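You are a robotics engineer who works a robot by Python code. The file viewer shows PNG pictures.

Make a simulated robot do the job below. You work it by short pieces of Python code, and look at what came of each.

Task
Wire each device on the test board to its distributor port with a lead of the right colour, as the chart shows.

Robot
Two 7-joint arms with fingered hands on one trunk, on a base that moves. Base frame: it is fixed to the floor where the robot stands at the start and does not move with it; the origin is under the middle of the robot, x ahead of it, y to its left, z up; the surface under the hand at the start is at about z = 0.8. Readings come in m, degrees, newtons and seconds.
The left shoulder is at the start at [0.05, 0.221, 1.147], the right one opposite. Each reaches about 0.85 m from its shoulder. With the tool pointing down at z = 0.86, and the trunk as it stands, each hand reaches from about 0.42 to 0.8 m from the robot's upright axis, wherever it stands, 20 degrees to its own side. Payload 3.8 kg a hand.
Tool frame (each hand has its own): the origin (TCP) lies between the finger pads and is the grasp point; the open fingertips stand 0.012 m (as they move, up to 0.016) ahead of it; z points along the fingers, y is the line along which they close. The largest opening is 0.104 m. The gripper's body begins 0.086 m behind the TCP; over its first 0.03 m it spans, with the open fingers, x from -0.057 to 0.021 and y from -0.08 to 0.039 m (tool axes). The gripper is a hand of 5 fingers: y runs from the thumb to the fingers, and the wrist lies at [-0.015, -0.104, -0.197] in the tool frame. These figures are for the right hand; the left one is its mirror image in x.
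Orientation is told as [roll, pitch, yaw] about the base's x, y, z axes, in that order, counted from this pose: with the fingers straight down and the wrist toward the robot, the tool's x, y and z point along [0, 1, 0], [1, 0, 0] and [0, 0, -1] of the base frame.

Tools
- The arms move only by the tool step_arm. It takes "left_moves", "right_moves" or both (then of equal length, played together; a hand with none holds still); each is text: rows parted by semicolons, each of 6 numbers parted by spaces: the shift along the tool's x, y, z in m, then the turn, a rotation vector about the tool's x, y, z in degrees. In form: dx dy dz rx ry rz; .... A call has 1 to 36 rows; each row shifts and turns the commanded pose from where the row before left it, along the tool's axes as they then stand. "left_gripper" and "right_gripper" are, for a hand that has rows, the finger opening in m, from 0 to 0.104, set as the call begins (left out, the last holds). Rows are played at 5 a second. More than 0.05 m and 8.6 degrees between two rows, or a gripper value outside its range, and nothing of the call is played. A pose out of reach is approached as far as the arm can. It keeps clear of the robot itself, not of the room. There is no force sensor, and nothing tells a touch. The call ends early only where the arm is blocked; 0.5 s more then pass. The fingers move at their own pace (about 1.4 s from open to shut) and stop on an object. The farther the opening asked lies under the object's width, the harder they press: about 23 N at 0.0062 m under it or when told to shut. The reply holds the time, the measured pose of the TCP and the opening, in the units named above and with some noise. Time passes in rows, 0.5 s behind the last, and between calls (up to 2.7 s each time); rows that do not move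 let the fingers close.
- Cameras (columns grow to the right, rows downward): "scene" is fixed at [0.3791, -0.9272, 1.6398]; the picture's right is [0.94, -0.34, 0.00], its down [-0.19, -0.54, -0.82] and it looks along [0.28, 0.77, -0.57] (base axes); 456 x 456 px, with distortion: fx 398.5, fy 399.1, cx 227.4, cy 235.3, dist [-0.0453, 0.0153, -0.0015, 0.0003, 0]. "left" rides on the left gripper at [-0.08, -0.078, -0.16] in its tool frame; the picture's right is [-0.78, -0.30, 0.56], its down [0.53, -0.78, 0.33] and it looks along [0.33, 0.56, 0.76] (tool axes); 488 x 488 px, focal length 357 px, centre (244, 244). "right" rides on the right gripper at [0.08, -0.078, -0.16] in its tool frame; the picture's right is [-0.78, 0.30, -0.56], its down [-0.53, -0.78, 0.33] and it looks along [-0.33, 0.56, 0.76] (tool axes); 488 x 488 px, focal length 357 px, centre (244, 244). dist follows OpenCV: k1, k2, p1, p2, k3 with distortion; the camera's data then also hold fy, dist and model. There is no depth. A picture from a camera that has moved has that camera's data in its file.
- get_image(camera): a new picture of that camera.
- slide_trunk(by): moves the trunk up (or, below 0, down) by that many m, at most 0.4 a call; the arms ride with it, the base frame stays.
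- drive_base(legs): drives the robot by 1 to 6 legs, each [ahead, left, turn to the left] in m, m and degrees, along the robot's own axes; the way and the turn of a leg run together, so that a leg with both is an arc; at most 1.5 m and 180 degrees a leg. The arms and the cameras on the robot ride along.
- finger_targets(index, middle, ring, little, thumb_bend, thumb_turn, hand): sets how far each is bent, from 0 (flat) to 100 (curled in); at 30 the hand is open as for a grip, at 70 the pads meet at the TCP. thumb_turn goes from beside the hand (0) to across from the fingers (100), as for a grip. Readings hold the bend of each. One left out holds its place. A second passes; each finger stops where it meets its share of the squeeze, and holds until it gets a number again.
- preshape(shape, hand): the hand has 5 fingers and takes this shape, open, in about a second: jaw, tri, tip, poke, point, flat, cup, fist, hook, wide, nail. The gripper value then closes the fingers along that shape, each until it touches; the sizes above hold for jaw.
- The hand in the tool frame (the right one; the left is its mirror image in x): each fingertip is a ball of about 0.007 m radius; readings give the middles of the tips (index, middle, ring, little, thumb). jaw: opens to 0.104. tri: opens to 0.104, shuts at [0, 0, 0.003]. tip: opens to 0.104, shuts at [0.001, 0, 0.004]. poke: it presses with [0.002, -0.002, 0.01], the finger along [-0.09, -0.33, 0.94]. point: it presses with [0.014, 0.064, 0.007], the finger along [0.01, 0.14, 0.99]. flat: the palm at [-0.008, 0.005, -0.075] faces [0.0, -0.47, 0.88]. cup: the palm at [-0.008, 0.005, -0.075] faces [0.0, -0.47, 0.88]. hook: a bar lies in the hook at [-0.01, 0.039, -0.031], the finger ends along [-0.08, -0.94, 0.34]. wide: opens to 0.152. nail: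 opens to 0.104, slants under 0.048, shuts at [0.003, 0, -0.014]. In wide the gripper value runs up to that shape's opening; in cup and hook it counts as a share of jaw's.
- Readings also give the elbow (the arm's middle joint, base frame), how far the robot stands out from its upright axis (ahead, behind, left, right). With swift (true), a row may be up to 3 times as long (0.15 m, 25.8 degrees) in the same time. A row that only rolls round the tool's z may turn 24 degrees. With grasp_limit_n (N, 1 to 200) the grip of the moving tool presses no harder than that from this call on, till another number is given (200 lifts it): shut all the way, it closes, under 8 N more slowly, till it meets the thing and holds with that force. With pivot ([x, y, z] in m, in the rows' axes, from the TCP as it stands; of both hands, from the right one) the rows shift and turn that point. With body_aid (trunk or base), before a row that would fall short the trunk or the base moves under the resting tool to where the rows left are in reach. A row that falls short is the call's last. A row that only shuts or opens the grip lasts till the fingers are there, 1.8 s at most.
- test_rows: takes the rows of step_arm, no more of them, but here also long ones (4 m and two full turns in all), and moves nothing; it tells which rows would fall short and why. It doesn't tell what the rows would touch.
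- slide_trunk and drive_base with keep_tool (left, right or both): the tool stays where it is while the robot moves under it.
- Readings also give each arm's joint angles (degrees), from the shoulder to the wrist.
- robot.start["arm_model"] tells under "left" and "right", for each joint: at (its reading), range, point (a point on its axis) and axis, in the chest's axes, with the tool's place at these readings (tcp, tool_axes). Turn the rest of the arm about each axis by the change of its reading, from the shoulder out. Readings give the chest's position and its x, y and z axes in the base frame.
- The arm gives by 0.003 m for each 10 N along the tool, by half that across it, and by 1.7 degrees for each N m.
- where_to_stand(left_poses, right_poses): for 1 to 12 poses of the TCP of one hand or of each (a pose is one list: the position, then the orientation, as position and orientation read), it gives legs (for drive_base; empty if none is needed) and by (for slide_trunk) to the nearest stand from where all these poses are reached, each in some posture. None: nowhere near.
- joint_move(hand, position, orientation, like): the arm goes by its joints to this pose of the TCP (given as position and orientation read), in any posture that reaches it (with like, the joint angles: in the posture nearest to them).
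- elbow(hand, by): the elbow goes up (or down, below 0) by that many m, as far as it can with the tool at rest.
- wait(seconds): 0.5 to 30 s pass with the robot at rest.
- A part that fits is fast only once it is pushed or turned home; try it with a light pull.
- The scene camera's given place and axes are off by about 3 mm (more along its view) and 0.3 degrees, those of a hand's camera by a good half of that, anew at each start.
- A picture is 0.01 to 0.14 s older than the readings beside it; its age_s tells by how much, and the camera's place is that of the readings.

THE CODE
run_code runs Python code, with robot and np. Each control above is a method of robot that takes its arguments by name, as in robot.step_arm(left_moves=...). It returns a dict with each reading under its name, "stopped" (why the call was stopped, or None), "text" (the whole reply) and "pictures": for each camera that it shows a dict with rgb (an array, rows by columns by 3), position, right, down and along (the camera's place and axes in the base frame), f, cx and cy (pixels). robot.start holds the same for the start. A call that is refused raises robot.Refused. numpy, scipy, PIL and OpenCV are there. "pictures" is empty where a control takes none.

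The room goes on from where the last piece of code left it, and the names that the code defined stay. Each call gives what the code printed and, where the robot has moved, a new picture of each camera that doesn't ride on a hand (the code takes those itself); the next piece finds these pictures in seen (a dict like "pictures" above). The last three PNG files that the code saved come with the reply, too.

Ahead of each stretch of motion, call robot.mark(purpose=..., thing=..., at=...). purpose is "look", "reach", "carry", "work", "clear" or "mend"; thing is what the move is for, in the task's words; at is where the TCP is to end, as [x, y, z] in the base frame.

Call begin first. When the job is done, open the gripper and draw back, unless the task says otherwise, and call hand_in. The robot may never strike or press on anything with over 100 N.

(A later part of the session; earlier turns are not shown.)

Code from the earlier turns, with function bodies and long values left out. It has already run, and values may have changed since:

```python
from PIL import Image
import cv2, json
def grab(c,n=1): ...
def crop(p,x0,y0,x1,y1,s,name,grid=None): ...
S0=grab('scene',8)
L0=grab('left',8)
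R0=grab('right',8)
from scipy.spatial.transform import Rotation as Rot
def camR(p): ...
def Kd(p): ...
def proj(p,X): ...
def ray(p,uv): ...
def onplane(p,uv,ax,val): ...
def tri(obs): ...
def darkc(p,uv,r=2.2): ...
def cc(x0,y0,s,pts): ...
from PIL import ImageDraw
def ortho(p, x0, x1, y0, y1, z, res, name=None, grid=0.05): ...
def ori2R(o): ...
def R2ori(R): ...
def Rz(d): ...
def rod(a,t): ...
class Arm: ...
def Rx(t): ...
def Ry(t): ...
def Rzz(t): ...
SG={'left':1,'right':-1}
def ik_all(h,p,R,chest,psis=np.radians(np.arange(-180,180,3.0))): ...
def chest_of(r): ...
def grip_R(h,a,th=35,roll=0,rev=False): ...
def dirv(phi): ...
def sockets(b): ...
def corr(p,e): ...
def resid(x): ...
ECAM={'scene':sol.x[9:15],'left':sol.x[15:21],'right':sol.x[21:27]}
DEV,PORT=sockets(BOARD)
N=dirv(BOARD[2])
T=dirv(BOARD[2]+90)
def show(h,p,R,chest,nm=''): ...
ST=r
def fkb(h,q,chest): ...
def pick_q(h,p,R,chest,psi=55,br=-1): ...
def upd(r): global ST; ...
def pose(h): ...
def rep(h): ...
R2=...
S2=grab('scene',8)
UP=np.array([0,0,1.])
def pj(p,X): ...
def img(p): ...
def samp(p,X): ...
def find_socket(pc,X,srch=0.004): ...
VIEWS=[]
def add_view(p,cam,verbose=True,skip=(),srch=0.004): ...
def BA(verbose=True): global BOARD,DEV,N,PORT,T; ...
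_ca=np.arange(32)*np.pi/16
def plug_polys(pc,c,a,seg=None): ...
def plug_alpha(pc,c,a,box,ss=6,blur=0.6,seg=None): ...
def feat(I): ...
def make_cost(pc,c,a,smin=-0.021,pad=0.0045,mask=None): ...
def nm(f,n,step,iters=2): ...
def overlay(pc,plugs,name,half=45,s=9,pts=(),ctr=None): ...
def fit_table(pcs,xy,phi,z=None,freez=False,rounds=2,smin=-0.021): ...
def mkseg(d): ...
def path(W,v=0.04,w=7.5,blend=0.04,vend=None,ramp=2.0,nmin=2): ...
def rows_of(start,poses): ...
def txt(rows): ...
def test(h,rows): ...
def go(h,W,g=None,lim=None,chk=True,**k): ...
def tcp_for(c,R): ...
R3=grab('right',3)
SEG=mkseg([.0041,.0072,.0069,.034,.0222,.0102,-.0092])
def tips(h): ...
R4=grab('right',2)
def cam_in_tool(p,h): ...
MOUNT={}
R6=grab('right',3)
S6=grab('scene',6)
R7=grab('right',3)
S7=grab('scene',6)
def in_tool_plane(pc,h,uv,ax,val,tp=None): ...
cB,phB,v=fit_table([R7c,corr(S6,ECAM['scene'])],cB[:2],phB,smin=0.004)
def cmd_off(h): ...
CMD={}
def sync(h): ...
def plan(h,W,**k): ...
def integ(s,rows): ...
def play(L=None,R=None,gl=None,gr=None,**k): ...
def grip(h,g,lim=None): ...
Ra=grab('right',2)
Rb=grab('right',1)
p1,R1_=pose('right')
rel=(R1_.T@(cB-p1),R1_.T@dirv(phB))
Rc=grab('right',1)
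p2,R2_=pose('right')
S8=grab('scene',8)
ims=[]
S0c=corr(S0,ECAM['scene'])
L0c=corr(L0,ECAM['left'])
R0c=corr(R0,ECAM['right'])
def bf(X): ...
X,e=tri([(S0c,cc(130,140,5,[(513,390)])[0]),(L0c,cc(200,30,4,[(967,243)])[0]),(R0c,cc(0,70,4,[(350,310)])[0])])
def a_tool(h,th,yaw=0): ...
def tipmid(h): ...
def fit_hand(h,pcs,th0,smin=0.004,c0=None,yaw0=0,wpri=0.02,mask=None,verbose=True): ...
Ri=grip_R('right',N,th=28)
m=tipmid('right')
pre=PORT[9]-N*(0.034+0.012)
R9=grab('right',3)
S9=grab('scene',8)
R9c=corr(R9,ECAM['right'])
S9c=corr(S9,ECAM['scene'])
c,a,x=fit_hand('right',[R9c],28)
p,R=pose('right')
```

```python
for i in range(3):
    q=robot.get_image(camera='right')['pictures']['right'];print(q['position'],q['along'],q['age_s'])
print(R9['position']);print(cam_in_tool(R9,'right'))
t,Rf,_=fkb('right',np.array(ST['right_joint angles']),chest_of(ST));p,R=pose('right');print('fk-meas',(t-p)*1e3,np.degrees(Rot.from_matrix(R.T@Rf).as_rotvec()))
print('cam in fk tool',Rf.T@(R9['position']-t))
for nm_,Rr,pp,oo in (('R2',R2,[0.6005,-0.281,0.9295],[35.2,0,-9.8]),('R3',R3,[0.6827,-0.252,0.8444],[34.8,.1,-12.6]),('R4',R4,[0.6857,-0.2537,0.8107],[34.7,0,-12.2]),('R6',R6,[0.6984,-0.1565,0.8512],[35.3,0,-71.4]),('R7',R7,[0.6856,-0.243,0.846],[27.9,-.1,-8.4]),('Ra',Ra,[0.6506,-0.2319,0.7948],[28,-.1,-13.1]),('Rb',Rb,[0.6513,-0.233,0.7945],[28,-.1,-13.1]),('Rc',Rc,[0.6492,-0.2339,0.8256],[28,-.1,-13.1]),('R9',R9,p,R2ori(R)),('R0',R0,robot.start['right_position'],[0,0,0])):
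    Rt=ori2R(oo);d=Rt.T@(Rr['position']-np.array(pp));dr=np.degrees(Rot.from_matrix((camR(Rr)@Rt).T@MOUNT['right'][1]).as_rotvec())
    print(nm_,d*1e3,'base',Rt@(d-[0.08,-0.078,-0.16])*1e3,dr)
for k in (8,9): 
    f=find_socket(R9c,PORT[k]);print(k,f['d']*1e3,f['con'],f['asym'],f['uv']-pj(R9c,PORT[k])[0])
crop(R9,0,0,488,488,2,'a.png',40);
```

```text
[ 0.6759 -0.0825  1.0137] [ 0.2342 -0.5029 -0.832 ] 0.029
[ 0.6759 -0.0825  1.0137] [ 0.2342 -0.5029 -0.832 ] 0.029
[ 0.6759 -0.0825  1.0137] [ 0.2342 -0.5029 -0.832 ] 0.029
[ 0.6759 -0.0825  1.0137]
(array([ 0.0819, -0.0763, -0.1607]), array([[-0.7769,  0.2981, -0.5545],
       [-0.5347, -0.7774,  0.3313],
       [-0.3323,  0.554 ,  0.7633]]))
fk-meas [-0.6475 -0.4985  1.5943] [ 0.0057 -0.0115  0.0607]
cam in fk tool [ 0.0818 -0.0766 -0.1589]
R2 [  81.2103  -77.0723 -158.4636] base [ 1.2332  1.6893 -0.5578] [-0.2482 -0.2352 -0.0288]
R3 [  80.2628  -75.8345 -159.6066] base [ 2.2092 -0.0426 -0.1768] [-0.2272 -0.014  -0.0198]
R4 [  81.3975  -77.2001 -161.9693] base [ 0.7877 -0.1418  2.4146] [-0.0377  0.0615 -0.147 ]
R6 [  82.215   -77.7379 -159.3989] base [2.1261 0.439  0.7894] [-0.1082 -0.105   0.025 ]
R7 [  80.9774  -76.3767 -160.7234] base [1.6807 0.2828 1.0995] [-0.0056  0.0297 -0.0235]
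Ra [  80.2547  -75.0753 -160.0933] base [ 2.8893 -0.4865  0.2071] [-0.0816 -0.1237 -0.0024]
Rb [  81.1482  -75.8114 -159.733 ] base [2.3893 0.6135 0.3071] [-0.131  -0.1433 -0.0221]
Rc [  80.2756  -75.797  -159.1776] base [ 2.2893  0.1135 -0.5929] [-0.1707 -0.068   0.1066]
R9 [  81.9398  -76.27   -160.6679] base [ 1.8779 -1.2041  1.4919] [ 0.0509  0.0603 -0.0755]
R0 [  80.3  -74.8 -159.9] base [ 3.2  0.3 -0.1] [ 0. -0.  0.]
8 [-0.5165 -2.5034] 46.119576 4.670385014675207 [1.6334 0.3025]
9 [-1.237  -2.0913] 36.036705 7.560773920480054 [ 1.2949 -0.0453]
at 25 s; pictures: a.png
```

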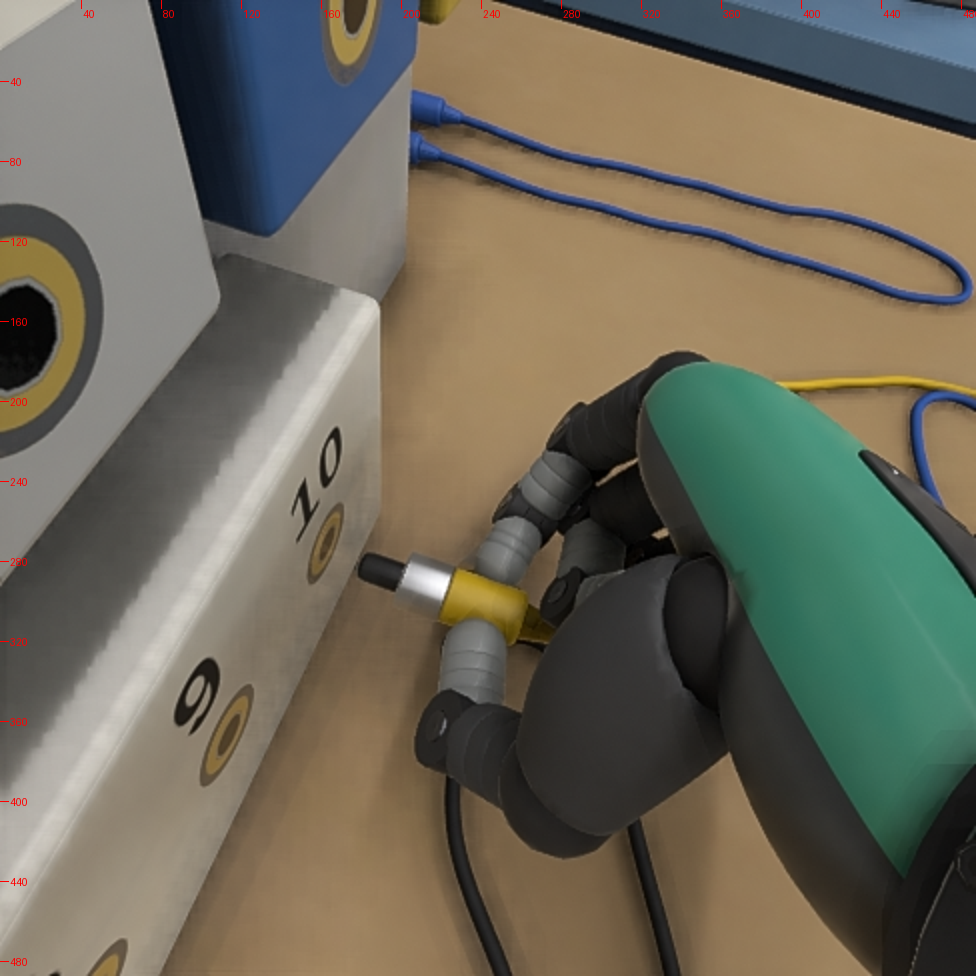

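```python
MOUNT['right']=(np.array([0.0810,-0.0762,-0.1600]),MOUNT['right'][1]@Rot.from_rotvec(np.radians([-0.08,-0.05,-0.02])).as_matrix().T)
def hp(h,pic):
    R=camR(pic).T@MOUNT[h][1];U_,_,V=np.linalg.svd(R);R=U_@V
    return pic['position']-R@MOUNT[h][0],R
print(hp('right',R9)[0],R2ori(hp('right',R9)[1]),CMD['right'][0],R2ori(CMD['right'][1]))
o=add_view(R9,'right');
f=find_socket(R9c,PORT[9]);VIEWS[-1]['obs'][19]=f['uv']
BA()
for v in VIEWS:
    X=np.vstack([DEV,PORT]);ks=list(v['obs']);e=pj(corr(v['p'],ECAM[v['cam']]),X[ks])-np.array([v['obs'][k] for k in ks]);print(v['cam'],ks if len(ks)<6 else len(ks),np.round(e,1).tolist() if len(ks)<6 else np.round(e.std(0),2))
def fit_hand(h,pic,th0,smin=0.004,c0=None,wpri=0.02,extra=(),verbose=True):
    p,R=hp(h,pic);pcs=[corr(pic,ECAM[h])]+list(extra);m=tipmid(h);a0=a_tool(h,th0);u0=np.array([-SG[h]*np.sin(np.radians(th0)),0,-np.cos(np.radians(th0))])
    def mk(x): return m+(a0*x[0]+np.array([0,1,0])*x[1]+u0*x[2])*1e-3,a_tool(h,th0+x[3],x[4])
    x=np.zeros(5) if c0 is None else np.array(c0,float)
    for rd in range(2):
        c,a=mk(x);cs=[make_cost(pc,p+R@c,R@a,smin,pad=0.004) for pc in pcs]
        def f(d):
            c,a=mk(x+d);y=x+d
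            return sum(k(p+R@c,R@a) for k in cs)+wpri*((y[1]/0.7)**2+(y[2]/1.0)**2+(y[3]/6)**2+(y[4]/4)**2)
        d,v=nm(f,5,[1,1,1,4,3]);x=x+d
    c,a=mk(x)
    if verbose: print('in hand: along,lat,up,pitch,yaw',np.round(x,2),'cost',round(v,2),'nose tool',c+a*0.034)
    return c,a,x
def rel_sock(X,S): return np.round(np.array([(X-S)@N,(X-S)@T,X[2]-S[2]])*1e3,1)
c,a,x=fit_hand('right',R9,28);p,R=hp('right',R9)
print('nose rel (n,left,up)',rel_sock(p+R@(c+a*0.034),PORT[9]),'axis',np.degrees([(R@a)@T,(R@a)[2]]))
S9c=corr(S9,ECAM['scene']);R9c=corr(R9,ECAM['right'])
overlay(R9c,[(p+R@c,R@a)],'b.png',half=75,s=6,pts=[PORT[9]])
overlay(S9c,[(p+R@c,R@a)],'c.png',half=12,s=36,pts=[PORT[9],p+R@(c+a*0.030)],ctr=PORT[9]-N*0.01);
```

```text
[ 0.7032 -0.1527  0.834 ] [ 28.0107   0.2896 -71.4896] [ 0.7028 -0.1543  0.834 ] [ 28.       0.     -71.6174]
P9 [-0.52 -2.5 ] 46 4.7 True | P10 [-1.24 -2.09] 36 7.6 False | 
board [ 0.6711  0.0731 18.3993  0.8495  0.9644 -0.      0.      0.05    0.072 ] rms 0.76
sd [0.0006 0.0007 0.1036 0.001  0.001  0.0001 0.0001 0.0001 0.0001]
scene [ 0.4974 -4.5256  2.0166  1.0622 -1.3501 -0.7938]
left [-0.4606  1.5312  2.1791 -1.0946  0.3946  1.337 ]
right [ 1.3131  1.1124 -0.0266  0.9223  1.557  -0.3405]
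scene 20 [0.27 0.09]
left 17 [0.03 0.03]
right [6, 7, 8, 9, 18] [[0.2, 0.3], [0.1, 0.2], [0.1, 0.1], [0.1, 0.1], [0.2, 0.1]]
right [8, 9, 18, 19] [[-0.7, -0.7], [-0.6, -0.6], [-0.8, -0.4], [-0.7, -0.4]]
right [19] [[0.5, 0.1]]
right [8, 18, 19] [[0.8, 0.5], [0.5, 0.2], [0.6, 0.2]]
right [18, 19] [[-0.6, -0.1], [-0.5, 0.1]]
in hand: along,lat,up,pitch,yaw [ 1.4   0.71 -0.48 -0.61 -0.86] cost 7.67 nose tool [ 0.0338 -0.0008  0.0024]
nose rel (n,left,up) [-9.8  1.4 -1.8] axis [0.9727 0.625 ]
at 25 s; pictures: b.png, c.png
```

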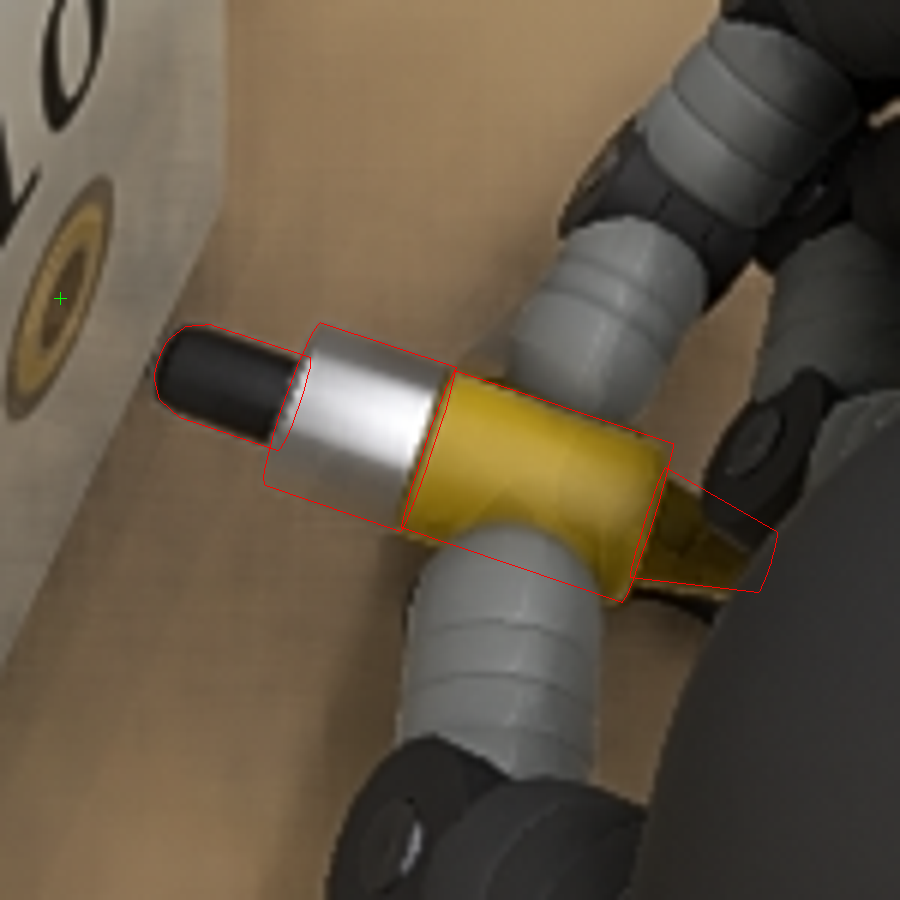

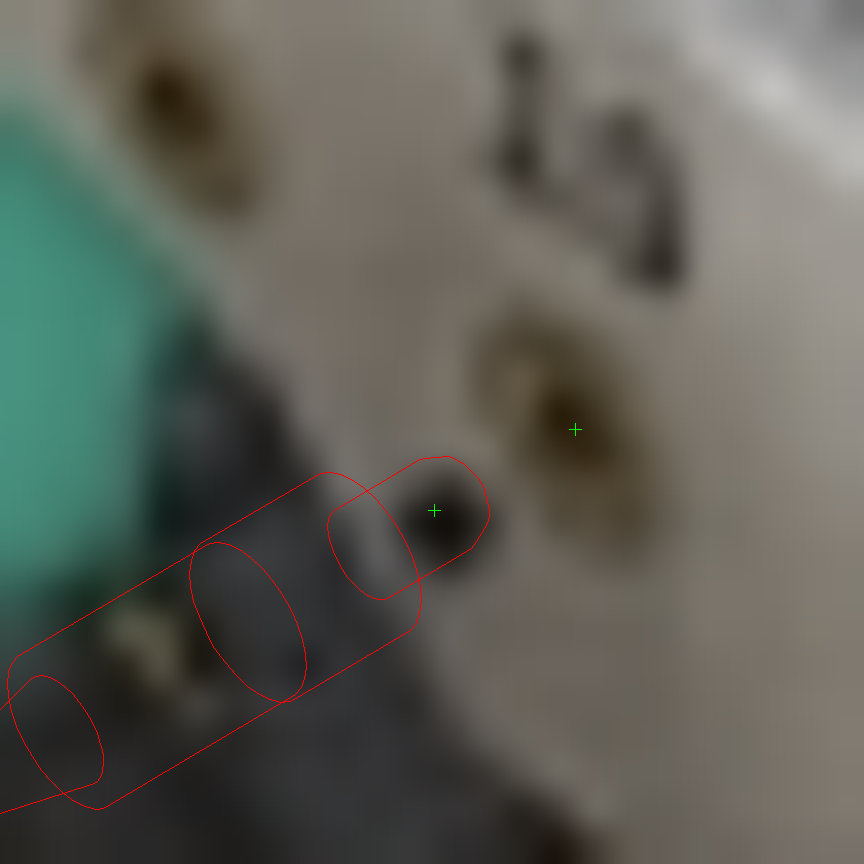

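```python
robot.mark(purpose='work',thing='yellow plug into port 10',at=(PORT[9]-N*0.022).tolist())
p,R=CMD['right'];d=-T*0.0011+UP*0.0025
go('right',[(p+d+N*0.005,R),(p+d+N*0.016,R)],v=0.005,blend=0.003,ramp=1);tips('right')
def check(h,S,th,name='b.png',c0=None,scene=True,smin=0.004):
    pic=grab(h,2);c,a,x=fit_hand(h,pic,th,c0=c0,smin=smin);p,R=hp(h,pic)
    print('nose rel (n,left,up)',rel_sock(p+R@(c+a*0.034),S),'axis',np.round(np.degrees([(R@a)@T,(R@a)[2]]),1),'hand-cmd',rel_sock(p,CMD[h][0]))
    im=overlay(corr(pic,ECAM[h]),[(p+R@c,R@a)],None,half=70,s=5,pts=[S])
    if scene:
        Sx=grab('scene',6);im2=overlay(corr(Sx,ECAM['scene']),[(p+R@c,R@a)],None,half=14,s=25,pts=[S],ctr=S-N*0.01)
        im=Image.fromarray(np.hstack([np.array(im),np.array(im2)]))
    im.save(name);return pic,c,a,x
pic,c,a,x=check('right',PORT[9],28)
```

```text
test right 5 every row is in reach
err [-0.1 -0.8  0.1] 0.32
right p [0.7182, -0.1511, 0.8366] o [27.9, 0.3, -71.6] open 0.0094 q [58.2, 5.5, -38.0, 59.1, -9.7, -81.7, 109.7] elbow [0.2903, -0.2323, 0.9745] t 26.5
right tips tool [ 0.0042  0.0111 -0.0142] [ 0.002  -0.0138 -0.0151] base [ 0.7189 -0.1626  0.8511] [ 0.7088 -0.1397  0.851 ] bend [74.0, 97.0, 99.0, 100.0, 50.0, 100.0] open 0.0094
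in hand: along,lat,up,pitch,yaw [-1.28  0.93 -1.24  8.03  0.02] cost 10.82 nose tool [0.0289 0.0001 0.0058]
nose rel (n,left,up) [ 1.6 -1.3 -4.9] axis [ 0.1 -8. ] hand-cmd [-0.9  0.6 -0.3]
at 27 s; pictures: scene, b.png
```

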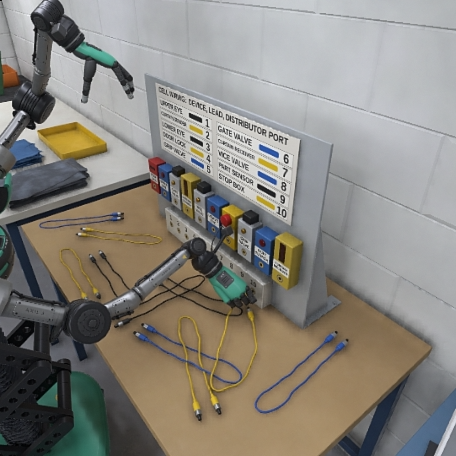

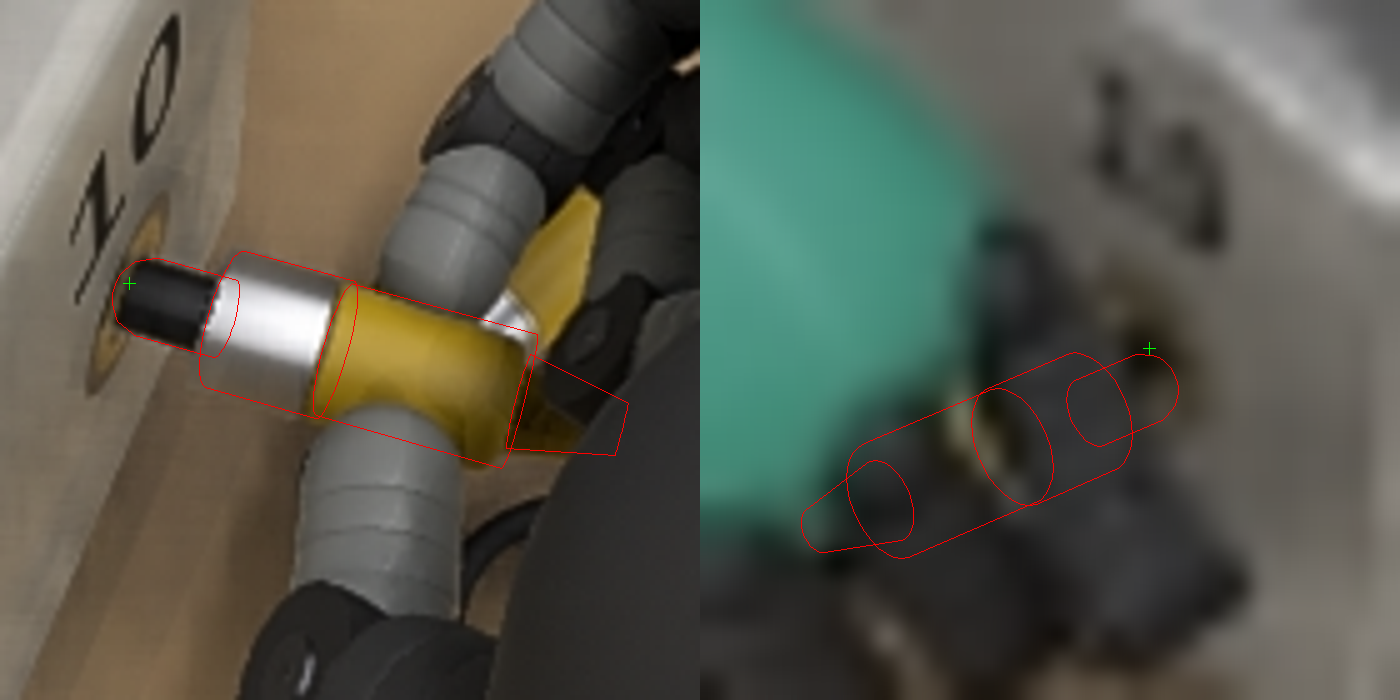

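```python
pic=grab('right',8);Sx=grab('scene',12)
def zoom(p,ctr,half,s,gam=0.65,pts=(),circ=()):
    uv=pj(p,ctr)[0];x0=int(uv[0])-half;y0=int(uv[1])-half
    I=np.clip((img(p)/255)**gam*255,0,255).astype(np.uint8)
    im=Image.fromarray(I).crop((x0,y0,x0+2*half,y0+2*half)).resize((2*half*s,2*half*s),Image.BICUBIC);d=ImageDraw.Draw(im)
    for X in pts:
        u=(pj(p,X)[0]-[x0,y0]+.5)*s;d.line([(u[0]-6,u[1]),(u[0]+6,u[1])],fill=(0,255,0));d.line([(u[0],u[1]-6),(u[0],u[1]+6)],fill=(0,255,0))
    for X,r_ in circ:
        P=[tuple(v) for v in (pj(p,X+r_*(np.outer(np.cos(_ca),T)+np.outer(np.sin(_ca),UP)))-[x0,y0]+.5)*s];d.line(P+P[:1],fill=(0,255,255))
    return im
zoom(corr(pic,ECAM['right']),PORT[9]-N*0.014,45,11,pts=[PORT[9]],circ=[(PORT[9],0.0044),(PORT[9],0.011)]).save('a.png')
zoom(corr(Sx,ECAM['scene']),PORT[9]-N*0.005,12,36,pts=[PORT[9]]).save('b.png')
zoom(corr(R9,ECAM['right']),PORT[9]-N*0.024,45,11,pts=[PORT[9]],circ=[(PORT[9],0.0044),(PORT[9],0.011)]).save('c.png')
```

```text
at 27 s; pictures: a.png, b.png, c.png
```

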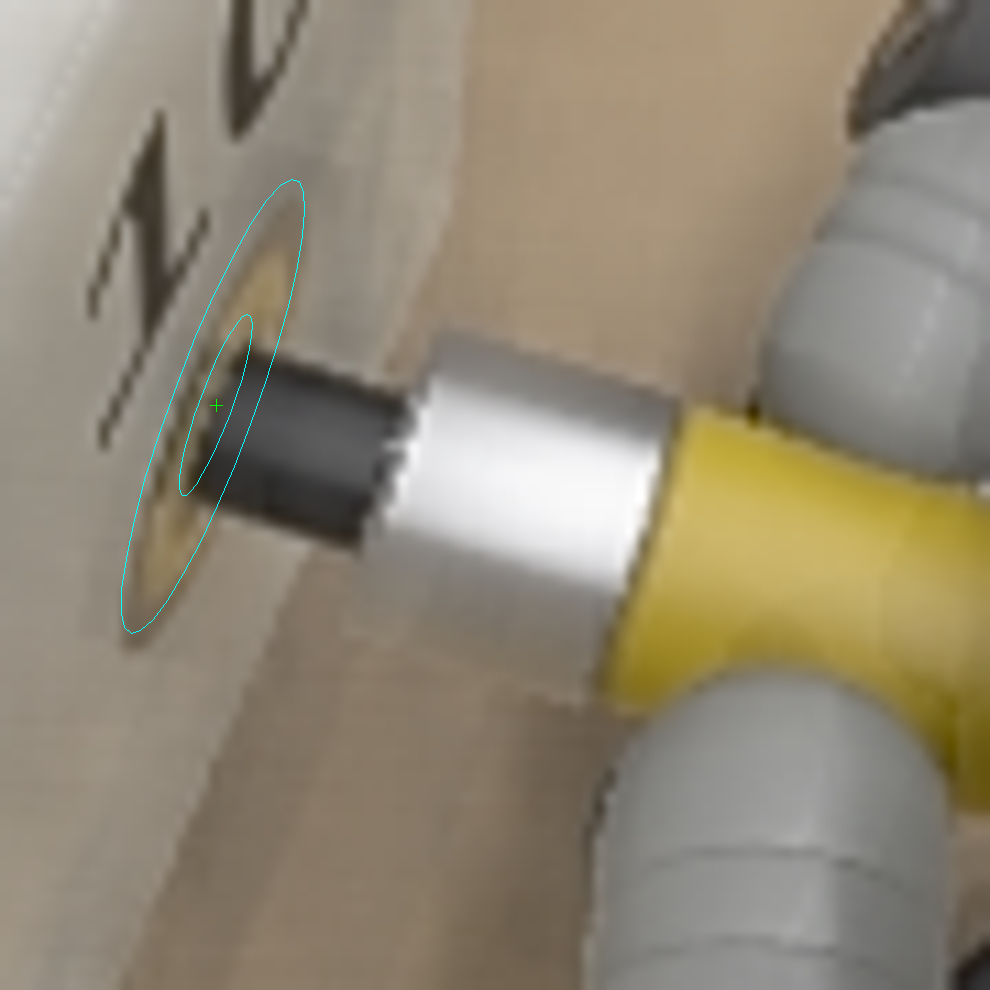

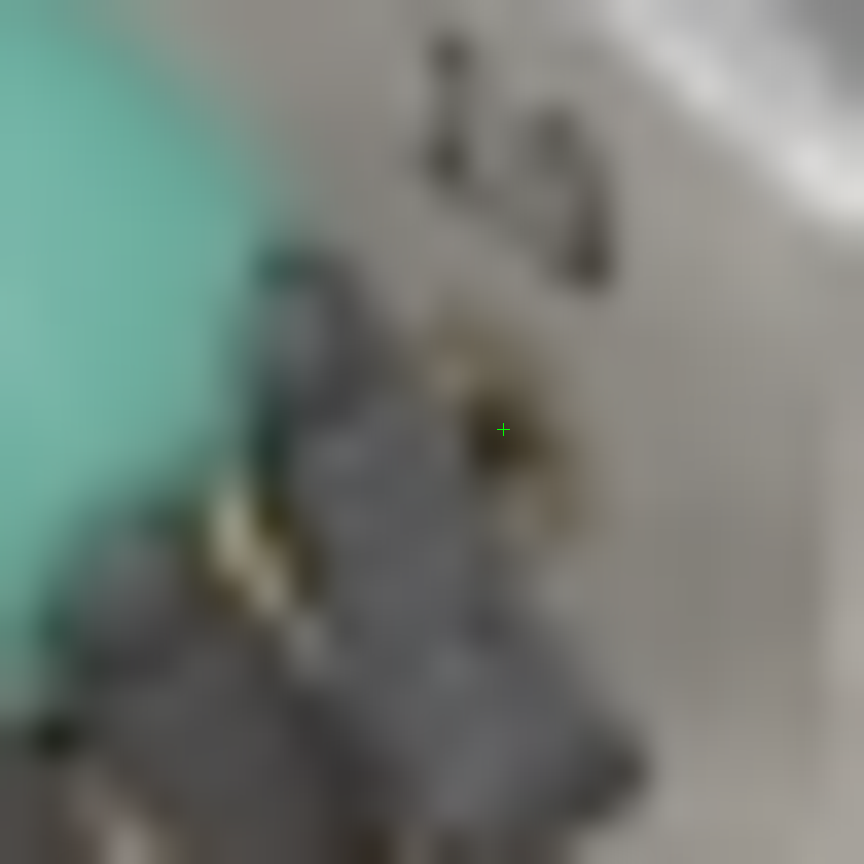

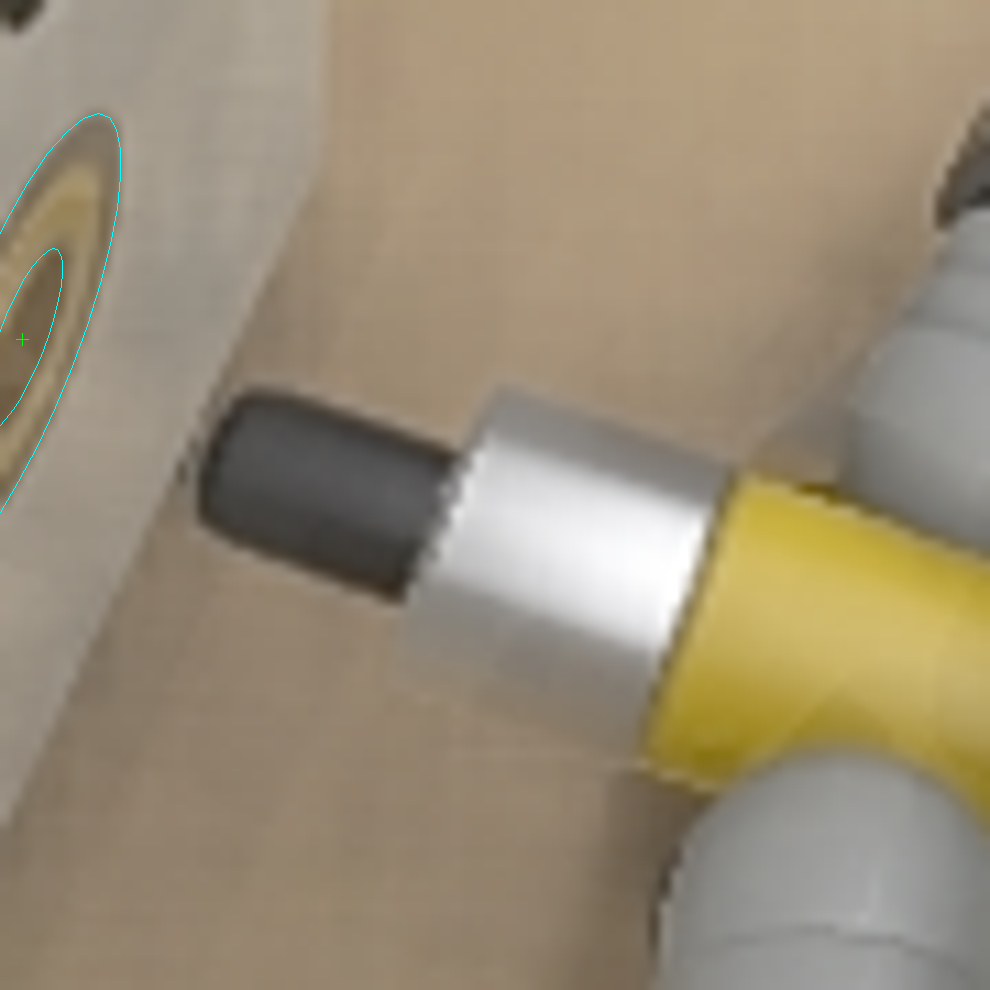

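```python
p,R=CMD['right']
rows=[np.zeros(6)]+plan('right',[(p+N*0.011,R)],v=0.004,ramp=1)
play(R=rows,gr=0.0,grasp_limit_n=13);rep('right');tips('right')
pic=grab('right',4);Sx=grab('scene',8)
p,R=hp('right',pic);print('hand-cmd',rel_sock(p,CMD['right'][0]),'tipmid',rel_sock(p+R@tipmid('right'),PORT[9]))
zoom(corr(pic,ECAM['right']),PORT[9]-N*0.02,60,8,pts=[PORT[9]],circ=[(PORT[9],0.0044),(PORT[9],0.011)]).save('a.png')
zoom(corr(Sx,ECAM['scene']),PORT[9]-N*0.005,40,12,pts=[PORT[9]]).save('b.png')
```

```text
right p [0.7236, -0.1495, 0.8369] o [28.1, 0.3, -71.8] open 0.0084 q [60.1, 3.9, -38.0, 54.8, -10.0, -80.1, 110.1] elbow [0.2963, -0.2236, 0.982] t 28.3
right tips tool [ 0.0029  0.01   -0.0138] [ 0.0004 -0.0127 -0.016 ] base [ 0.723  -0.1603  0.8504] [ 0.7128 -0.1398  0.8513] bend [75.0, 100.0, 100.0, 100.0, 50.0, 100.0] open 0.0084
hand-cmd [-5.  -0.4  0.5] tipmid [-25.2  -1.3   1.4]
at 28 s; pictures: scene, a.png, b.png
```

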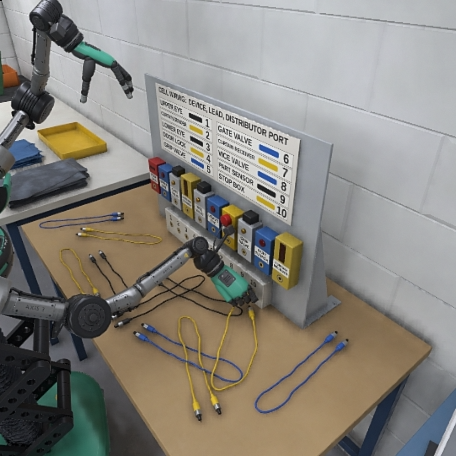

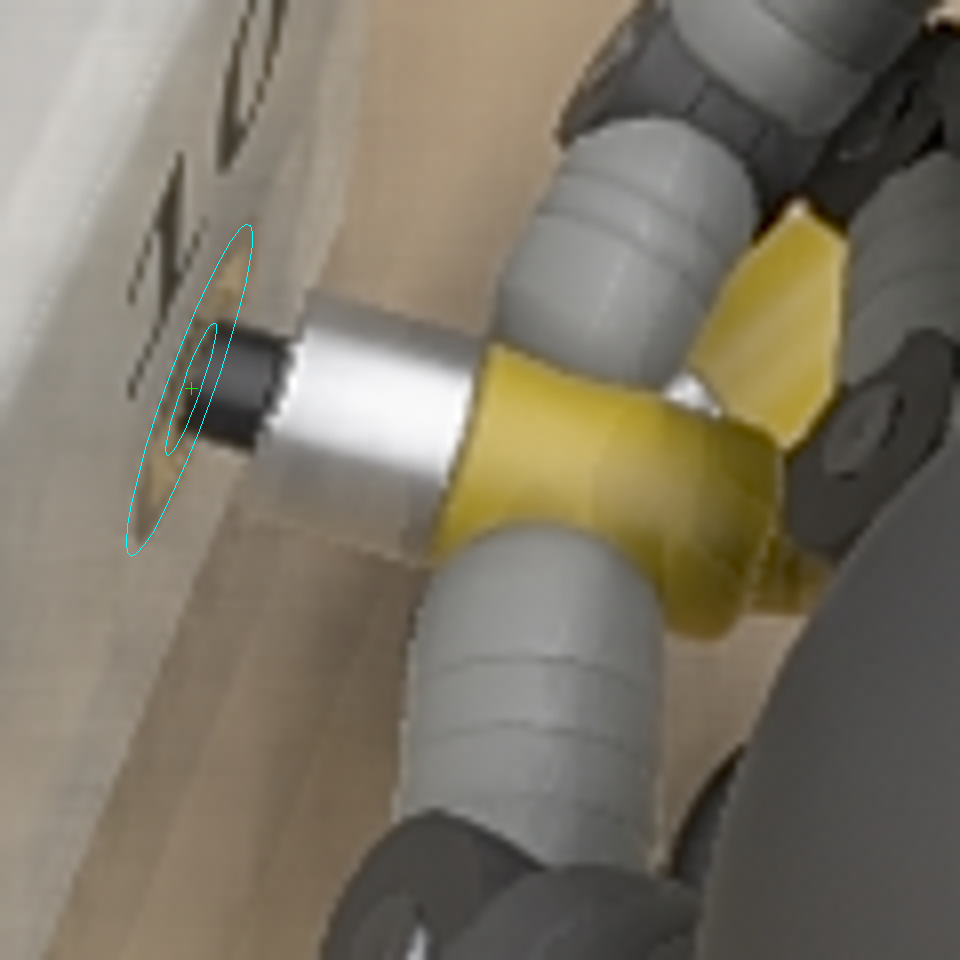

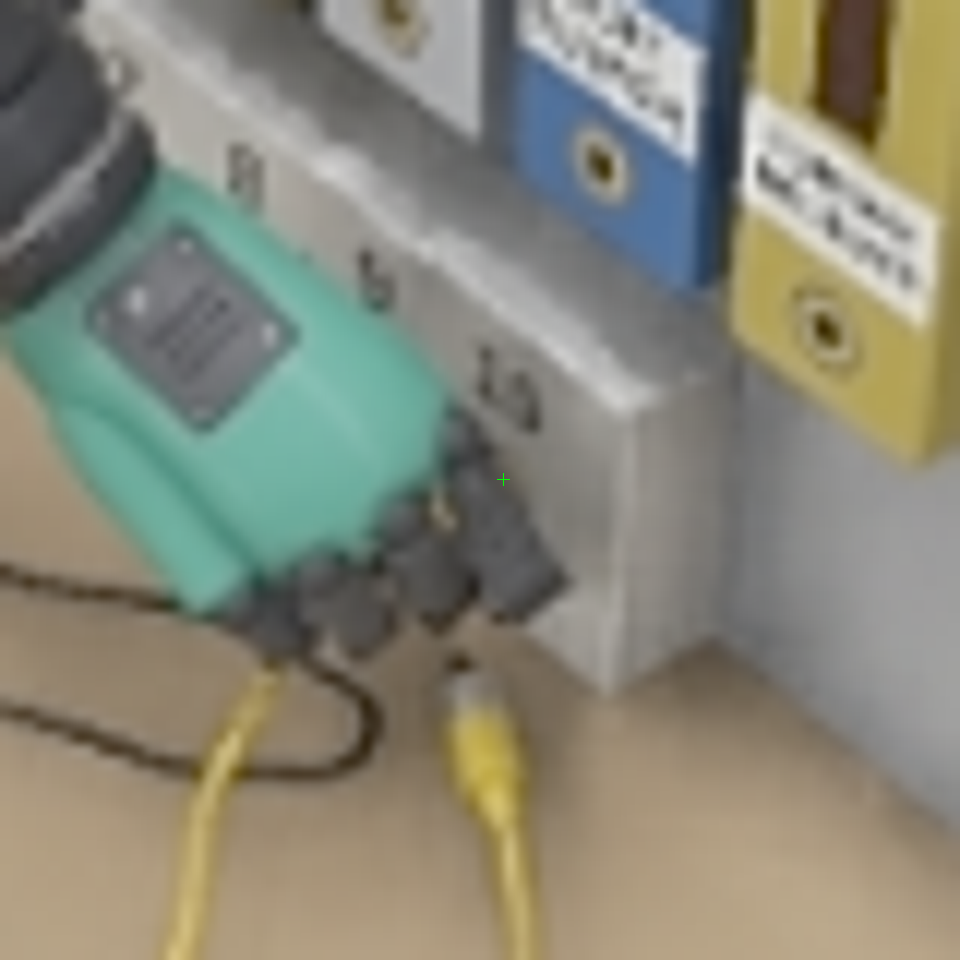

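```python
def seg_cut(d):
    rn=SEG[0][1][0][1];s0=0.034-d
    return [('nose',[(0.0222,rn),(max(min(s0,0.031),0.0223),rn)])]+SEG[1:]
def fit_in(h,pic,S,d0=0.007,smin=-0.008,mask=None,verbose=True):
    pc=corr(pic,ECAM[h])
    def mk(x):
        a=N+T*np.radians(x[1])+UP*np.radians(x[2]);a/=np.linalg.norm(a);d=d0+x[0]*1e-3
        return S+T*x[3]*1e-3-a*(0.034-d),a,d
    c,a,d=mk(np.zeros(4))
    p,R=hp(h,pic);F=np.array(ST[h+'_fingertips']);m=np.ones(pic['rgb'].shape[:2],np.uint8)
    u=pj(pc,p+R@F[4])[0];cv2.circle(m,(int(u[0]),int(u[1])),19,0,-1)
    k=make_cost(pc,c,a,smin,pad=0.003,mask=m)
    def f(x):
        c,a,d=mk(x);return k(c,a,seg_cut(d))+0.02*((x[3]/0.5)**2+(x[1]/5)**2+(x[2]/5)**2)
    x,v=nm(f,4,[1.5,3,3,.5]);c,a,d=mk(x)
    if verbose: print('depth mm',round(d*1e3,1),'yaw,pitch',np.round(x[1:3],1),'lat',round(x[3],1),'cost',round(v,2),'tipmid vs plug centre',rel_sock(p+R@tipmid(h),c))
    return c,a,d
c,a,d=fit_in('right',pic,PORT[9])
overlay(corr(pic,ECAM['right']),[(c,a)],'a.png',half=55,s=9,pts=[PORT[9]])
overlay(corr(pic,ECAM['right']),[(PORT[9]-N*(0.034-d),N)],'b.png',half=55,s=9,pts=[PORT[9]]);
print(R2ori(hp('right',pic)[1]),R2ori(CMD['right'][1]))
```

```text
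depth mm 6.7 yaw,pitch [4.6 3.9] lat -0.9 cost 11.03 tipmid vs plug centre [1.9 1.8 3.2]
[ 27.9991   0.1076 -71.7451] [ 28.       0.     -71.6174]
at 28 s; pictures: a.png, b.png
```

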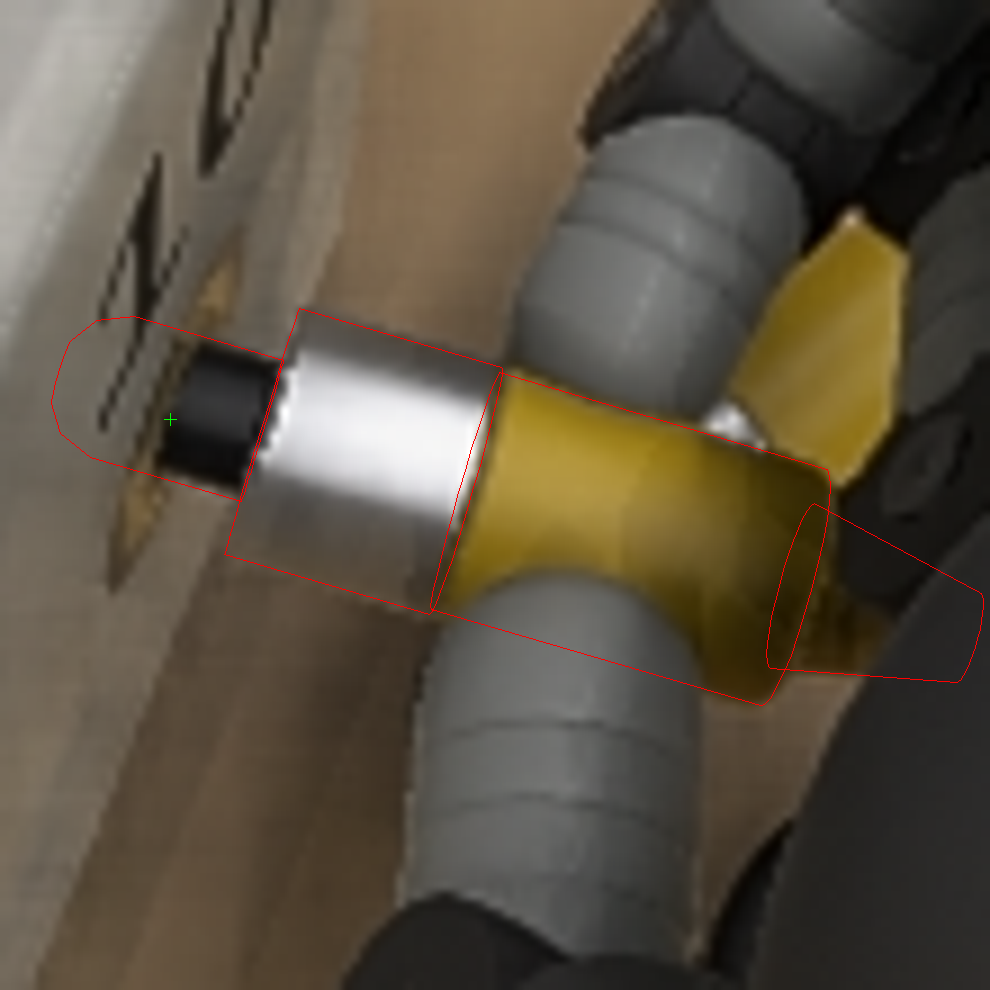

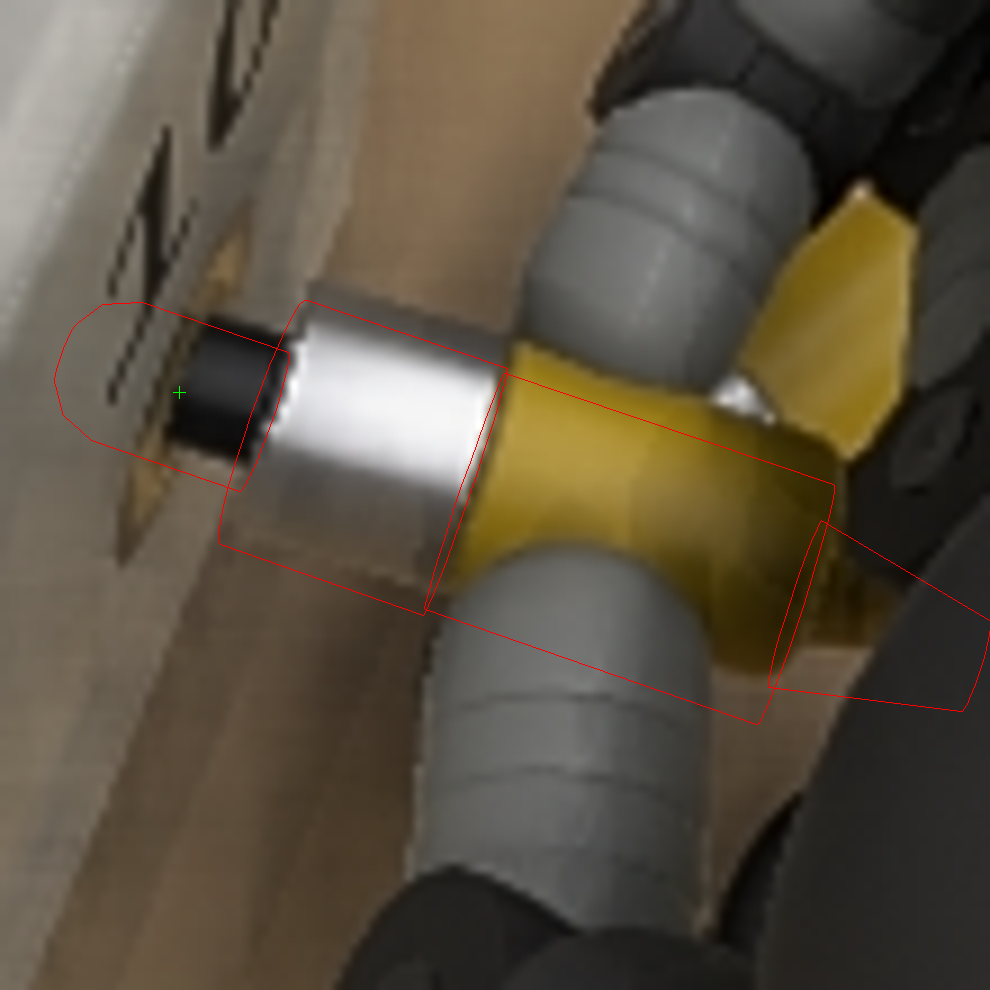

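```python
p,R=CMD['right']
go('right',[(p+T*0.0013-UP*0.0014+N*0.0015,R)],v=0.002,ramp=1);tips('right')
def look_in(h,S,d0=0.009,name='a.png'):
    pic=grab(h,3);p,R=hp(h,pic);print('hand-cmd',rel_sock(p,CMD[h][0]),'tipmid',rel_sock(p+R@tipmid(h),S))
    c,a,d=fit_in(h,pic,S,d0)
    im=zoom(corr(pic,ECAM[h]),S-N*0.02,55,8,pts=[S],circ=[(S,0.011)])
    im.save(name);return pic,c,a,d
pic,c,a,d=look_in('right',PORT[9])
```

```text
test right 3 every row is in reach
err [-5.2 -3.2  0.2] 0.22
right p [0.7246, -0.1483, 0.8353] o [28.0, 0.2, -71.7] open 0.0085 q [60.3, 3.6, -38.0, 54.2, -10.1, -79.8, 110.3] elbow [0.2971, -0.2206, 0.988] t 29.4
right tips tool [ 0.0029  0.01   -0.0138] [ 0.     -0.0139 -0.0154] base [ 0.724  -0.1591  0.8488] [ 0.7134 -0.1374  0.8489] bend [75.0, 100.0, 100.0, 100.0, 50.0, 100.0] open 0.0085
hand-cmd [-3.8 -1.2  1.8] tipmid [-22.7  -0.3   0.9]
depth mm 8.0 yaw,pitch [3.4 2.2] lat -0.9 cost 13.07 tipmid vs plug centre [3.2 2.1 1.9]
at 30 s; pictures: scene, a.png
```

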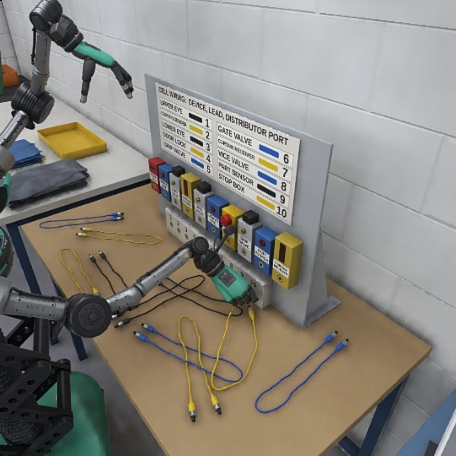

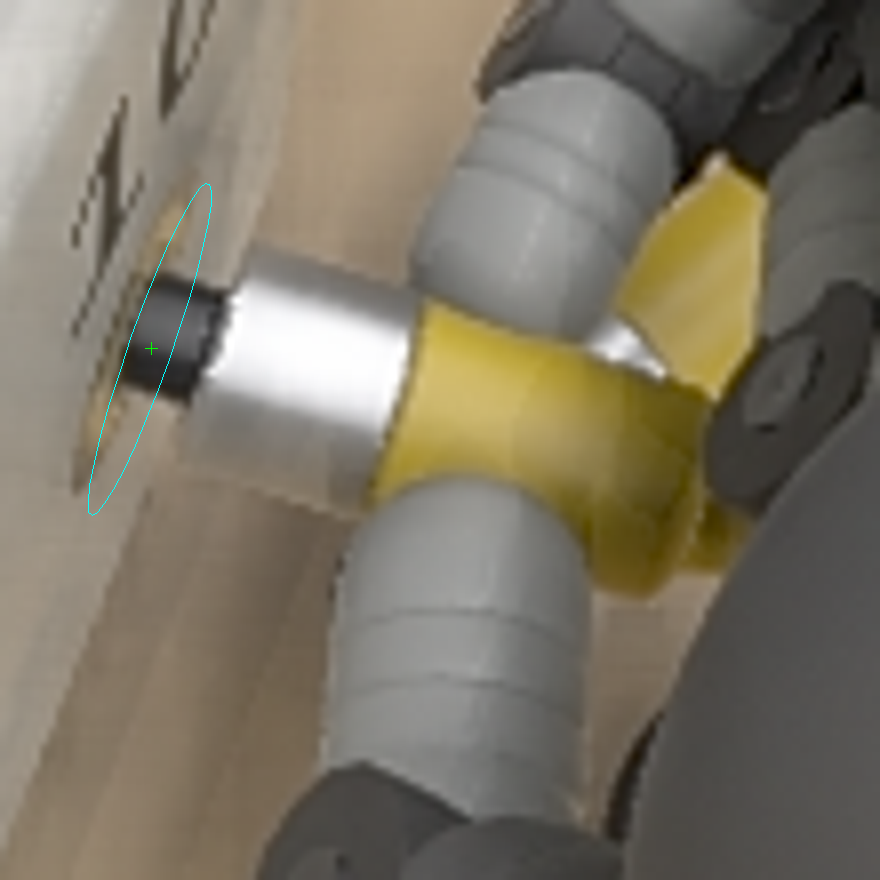

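```python
p,R=CMD['right']
rows=[np.zeros(6)]+plan('right',[(p+T*0.0007+N*0.003,R)],v=0.002,ramp=1)
play(R=rows,gr=0.0,grasp_limit_n=19);rep('right');tips('right')
pic,c,a,d=look_in('right',PORT[9])
```

```text
right p [0.7258, -0.1483, 0.8356] o [27.9, 0.3, -71.9] open 0.0084 q [60.6, 3.2, -38.1, 53.3, -10.2, -79.6, 110.4] elbow [0.2966, -0.2215, 0.985] t 30.6
right tips tool [ 0.0029  0.01   -0.0138] [ 0.0007 -0.0122 -0.0159] base [ 0.7252 -0.1591  0.8491] [ 0.7155 -0.1389  0.85  ] bend [74.0, 100.0, 100.0, 100.0, 50.0, 100.0] open 0.0084
hand-cmd [-7.7 -1.3  0.2] tipmid [-23.4  -0.5  -0.3]
depth mm 6.8 yaw,pitch [2.3 5.4] lat -0.5 cost 12.44 tipmid vs plug centre [3.7 1.1 2.2]
at 31 s; pictures: scene, a.png
```

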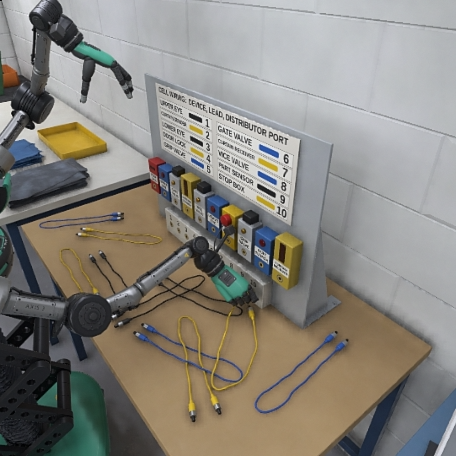

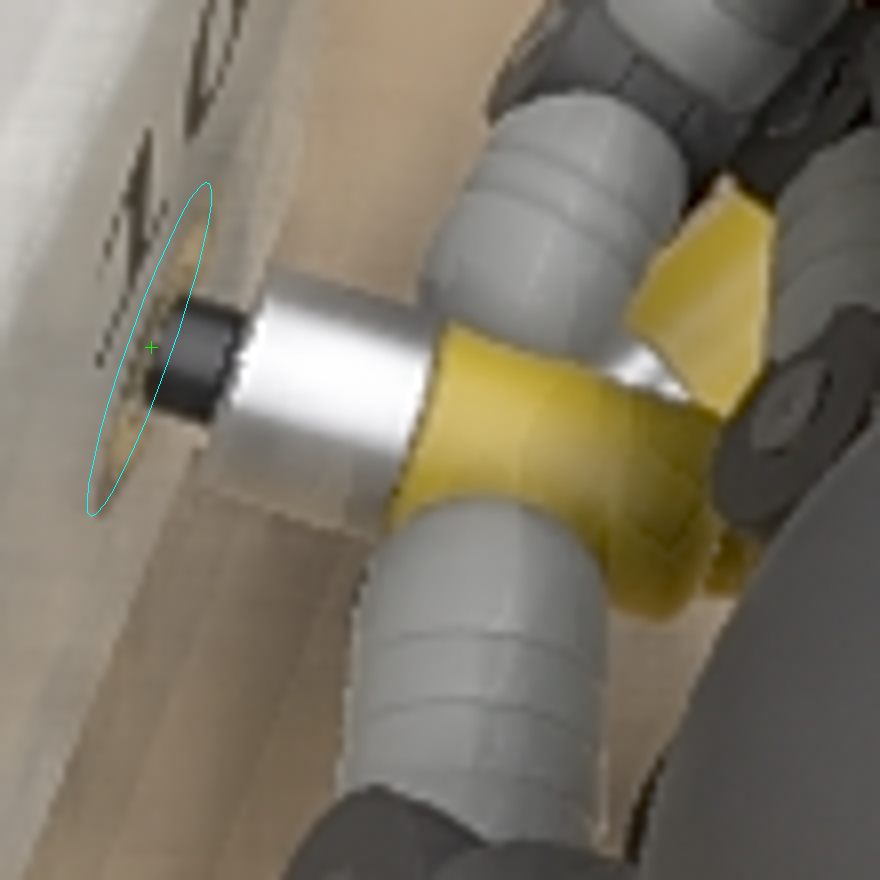

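```python
p,R=CMD['right']
go('right',[(p-N*0.0065,R)],v=0.004,ramp=1);tips('right')
pic,c,a,d=look_in('right',PORT[9],0.007,'a.png')
p,R=CMD['right']
rows=[np.zeros(6)]+plan('right',[(p-N*0.005,R)],v=0.003,ramp=1)
play(R=rows,gr=0.0,grasp_limit_n=2.5);rep('right');tips('right')
pic,c,a,d=look_in('right',PORT[9],0.007,'b.png')
```

```text
test right 3 every row is in reach
err [-0.9 -2.5  0.6] 0.24
right p [0.7253, -0.1481, 0.8357] o [28.1, 0.2, -71.7] open 0.0082 q [59.9, 3.8, -38.0, 55.1, -10.3, -80.2, 110.3] elbow [0.295, -0.2202, 0.9825] t 31.4
right tips tool [ 0.0029  0.01   -0.0138] [ 0.0007 -0.0122 -0.0159] base [ 0.7247 -0.1589  0.8492] [ 0.715  -0.1387  0.8501] bend [74.0, 100.0, 100.0, 100.0, 50.0, 100.0] open 0.0082
hand-cmd [-1.3 -0.1 -0.9] tipmid [-23.4   0.6  -1.4]
depth mm 6.7 yaw,pitch [-0.4  2.3] lat 0.5 cost 14.72 tipmid vs plug centre [ 3.8 -0.1 -0.3]
right p [0.7233, -0.1462, 0.8351] o [28.0, 0.3, -71.5] open 0.0091 q [59.2, 4.3, -37.9, 56.8, -10.2, -80.7, 109.9] elbow [0.2939, -0.2252, 0.98] t 32.7
right tips tool [ 0.0023  0.0112 -0.0126] [ 0.002  -0.0129 -0.0162] base [ 0.7232 -0.1581  0.8472] [ 0.7137 -0.1359  0.8504] bend [74.0, 99.0, 100.0, 100.0, 50.0, 100.0] open 0.0091
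hand-cmd [1.2 0.  0.6] tipmid [-25.4   0.5  -0.1]
depth mm 7.0 yaw,pitch [0.3 6. ] lat -0.6 cost 12.45 tipmid vs plug centre [1.5 1.3 2.7]
at 33 s; pictures: scene, a.png, b.png
```

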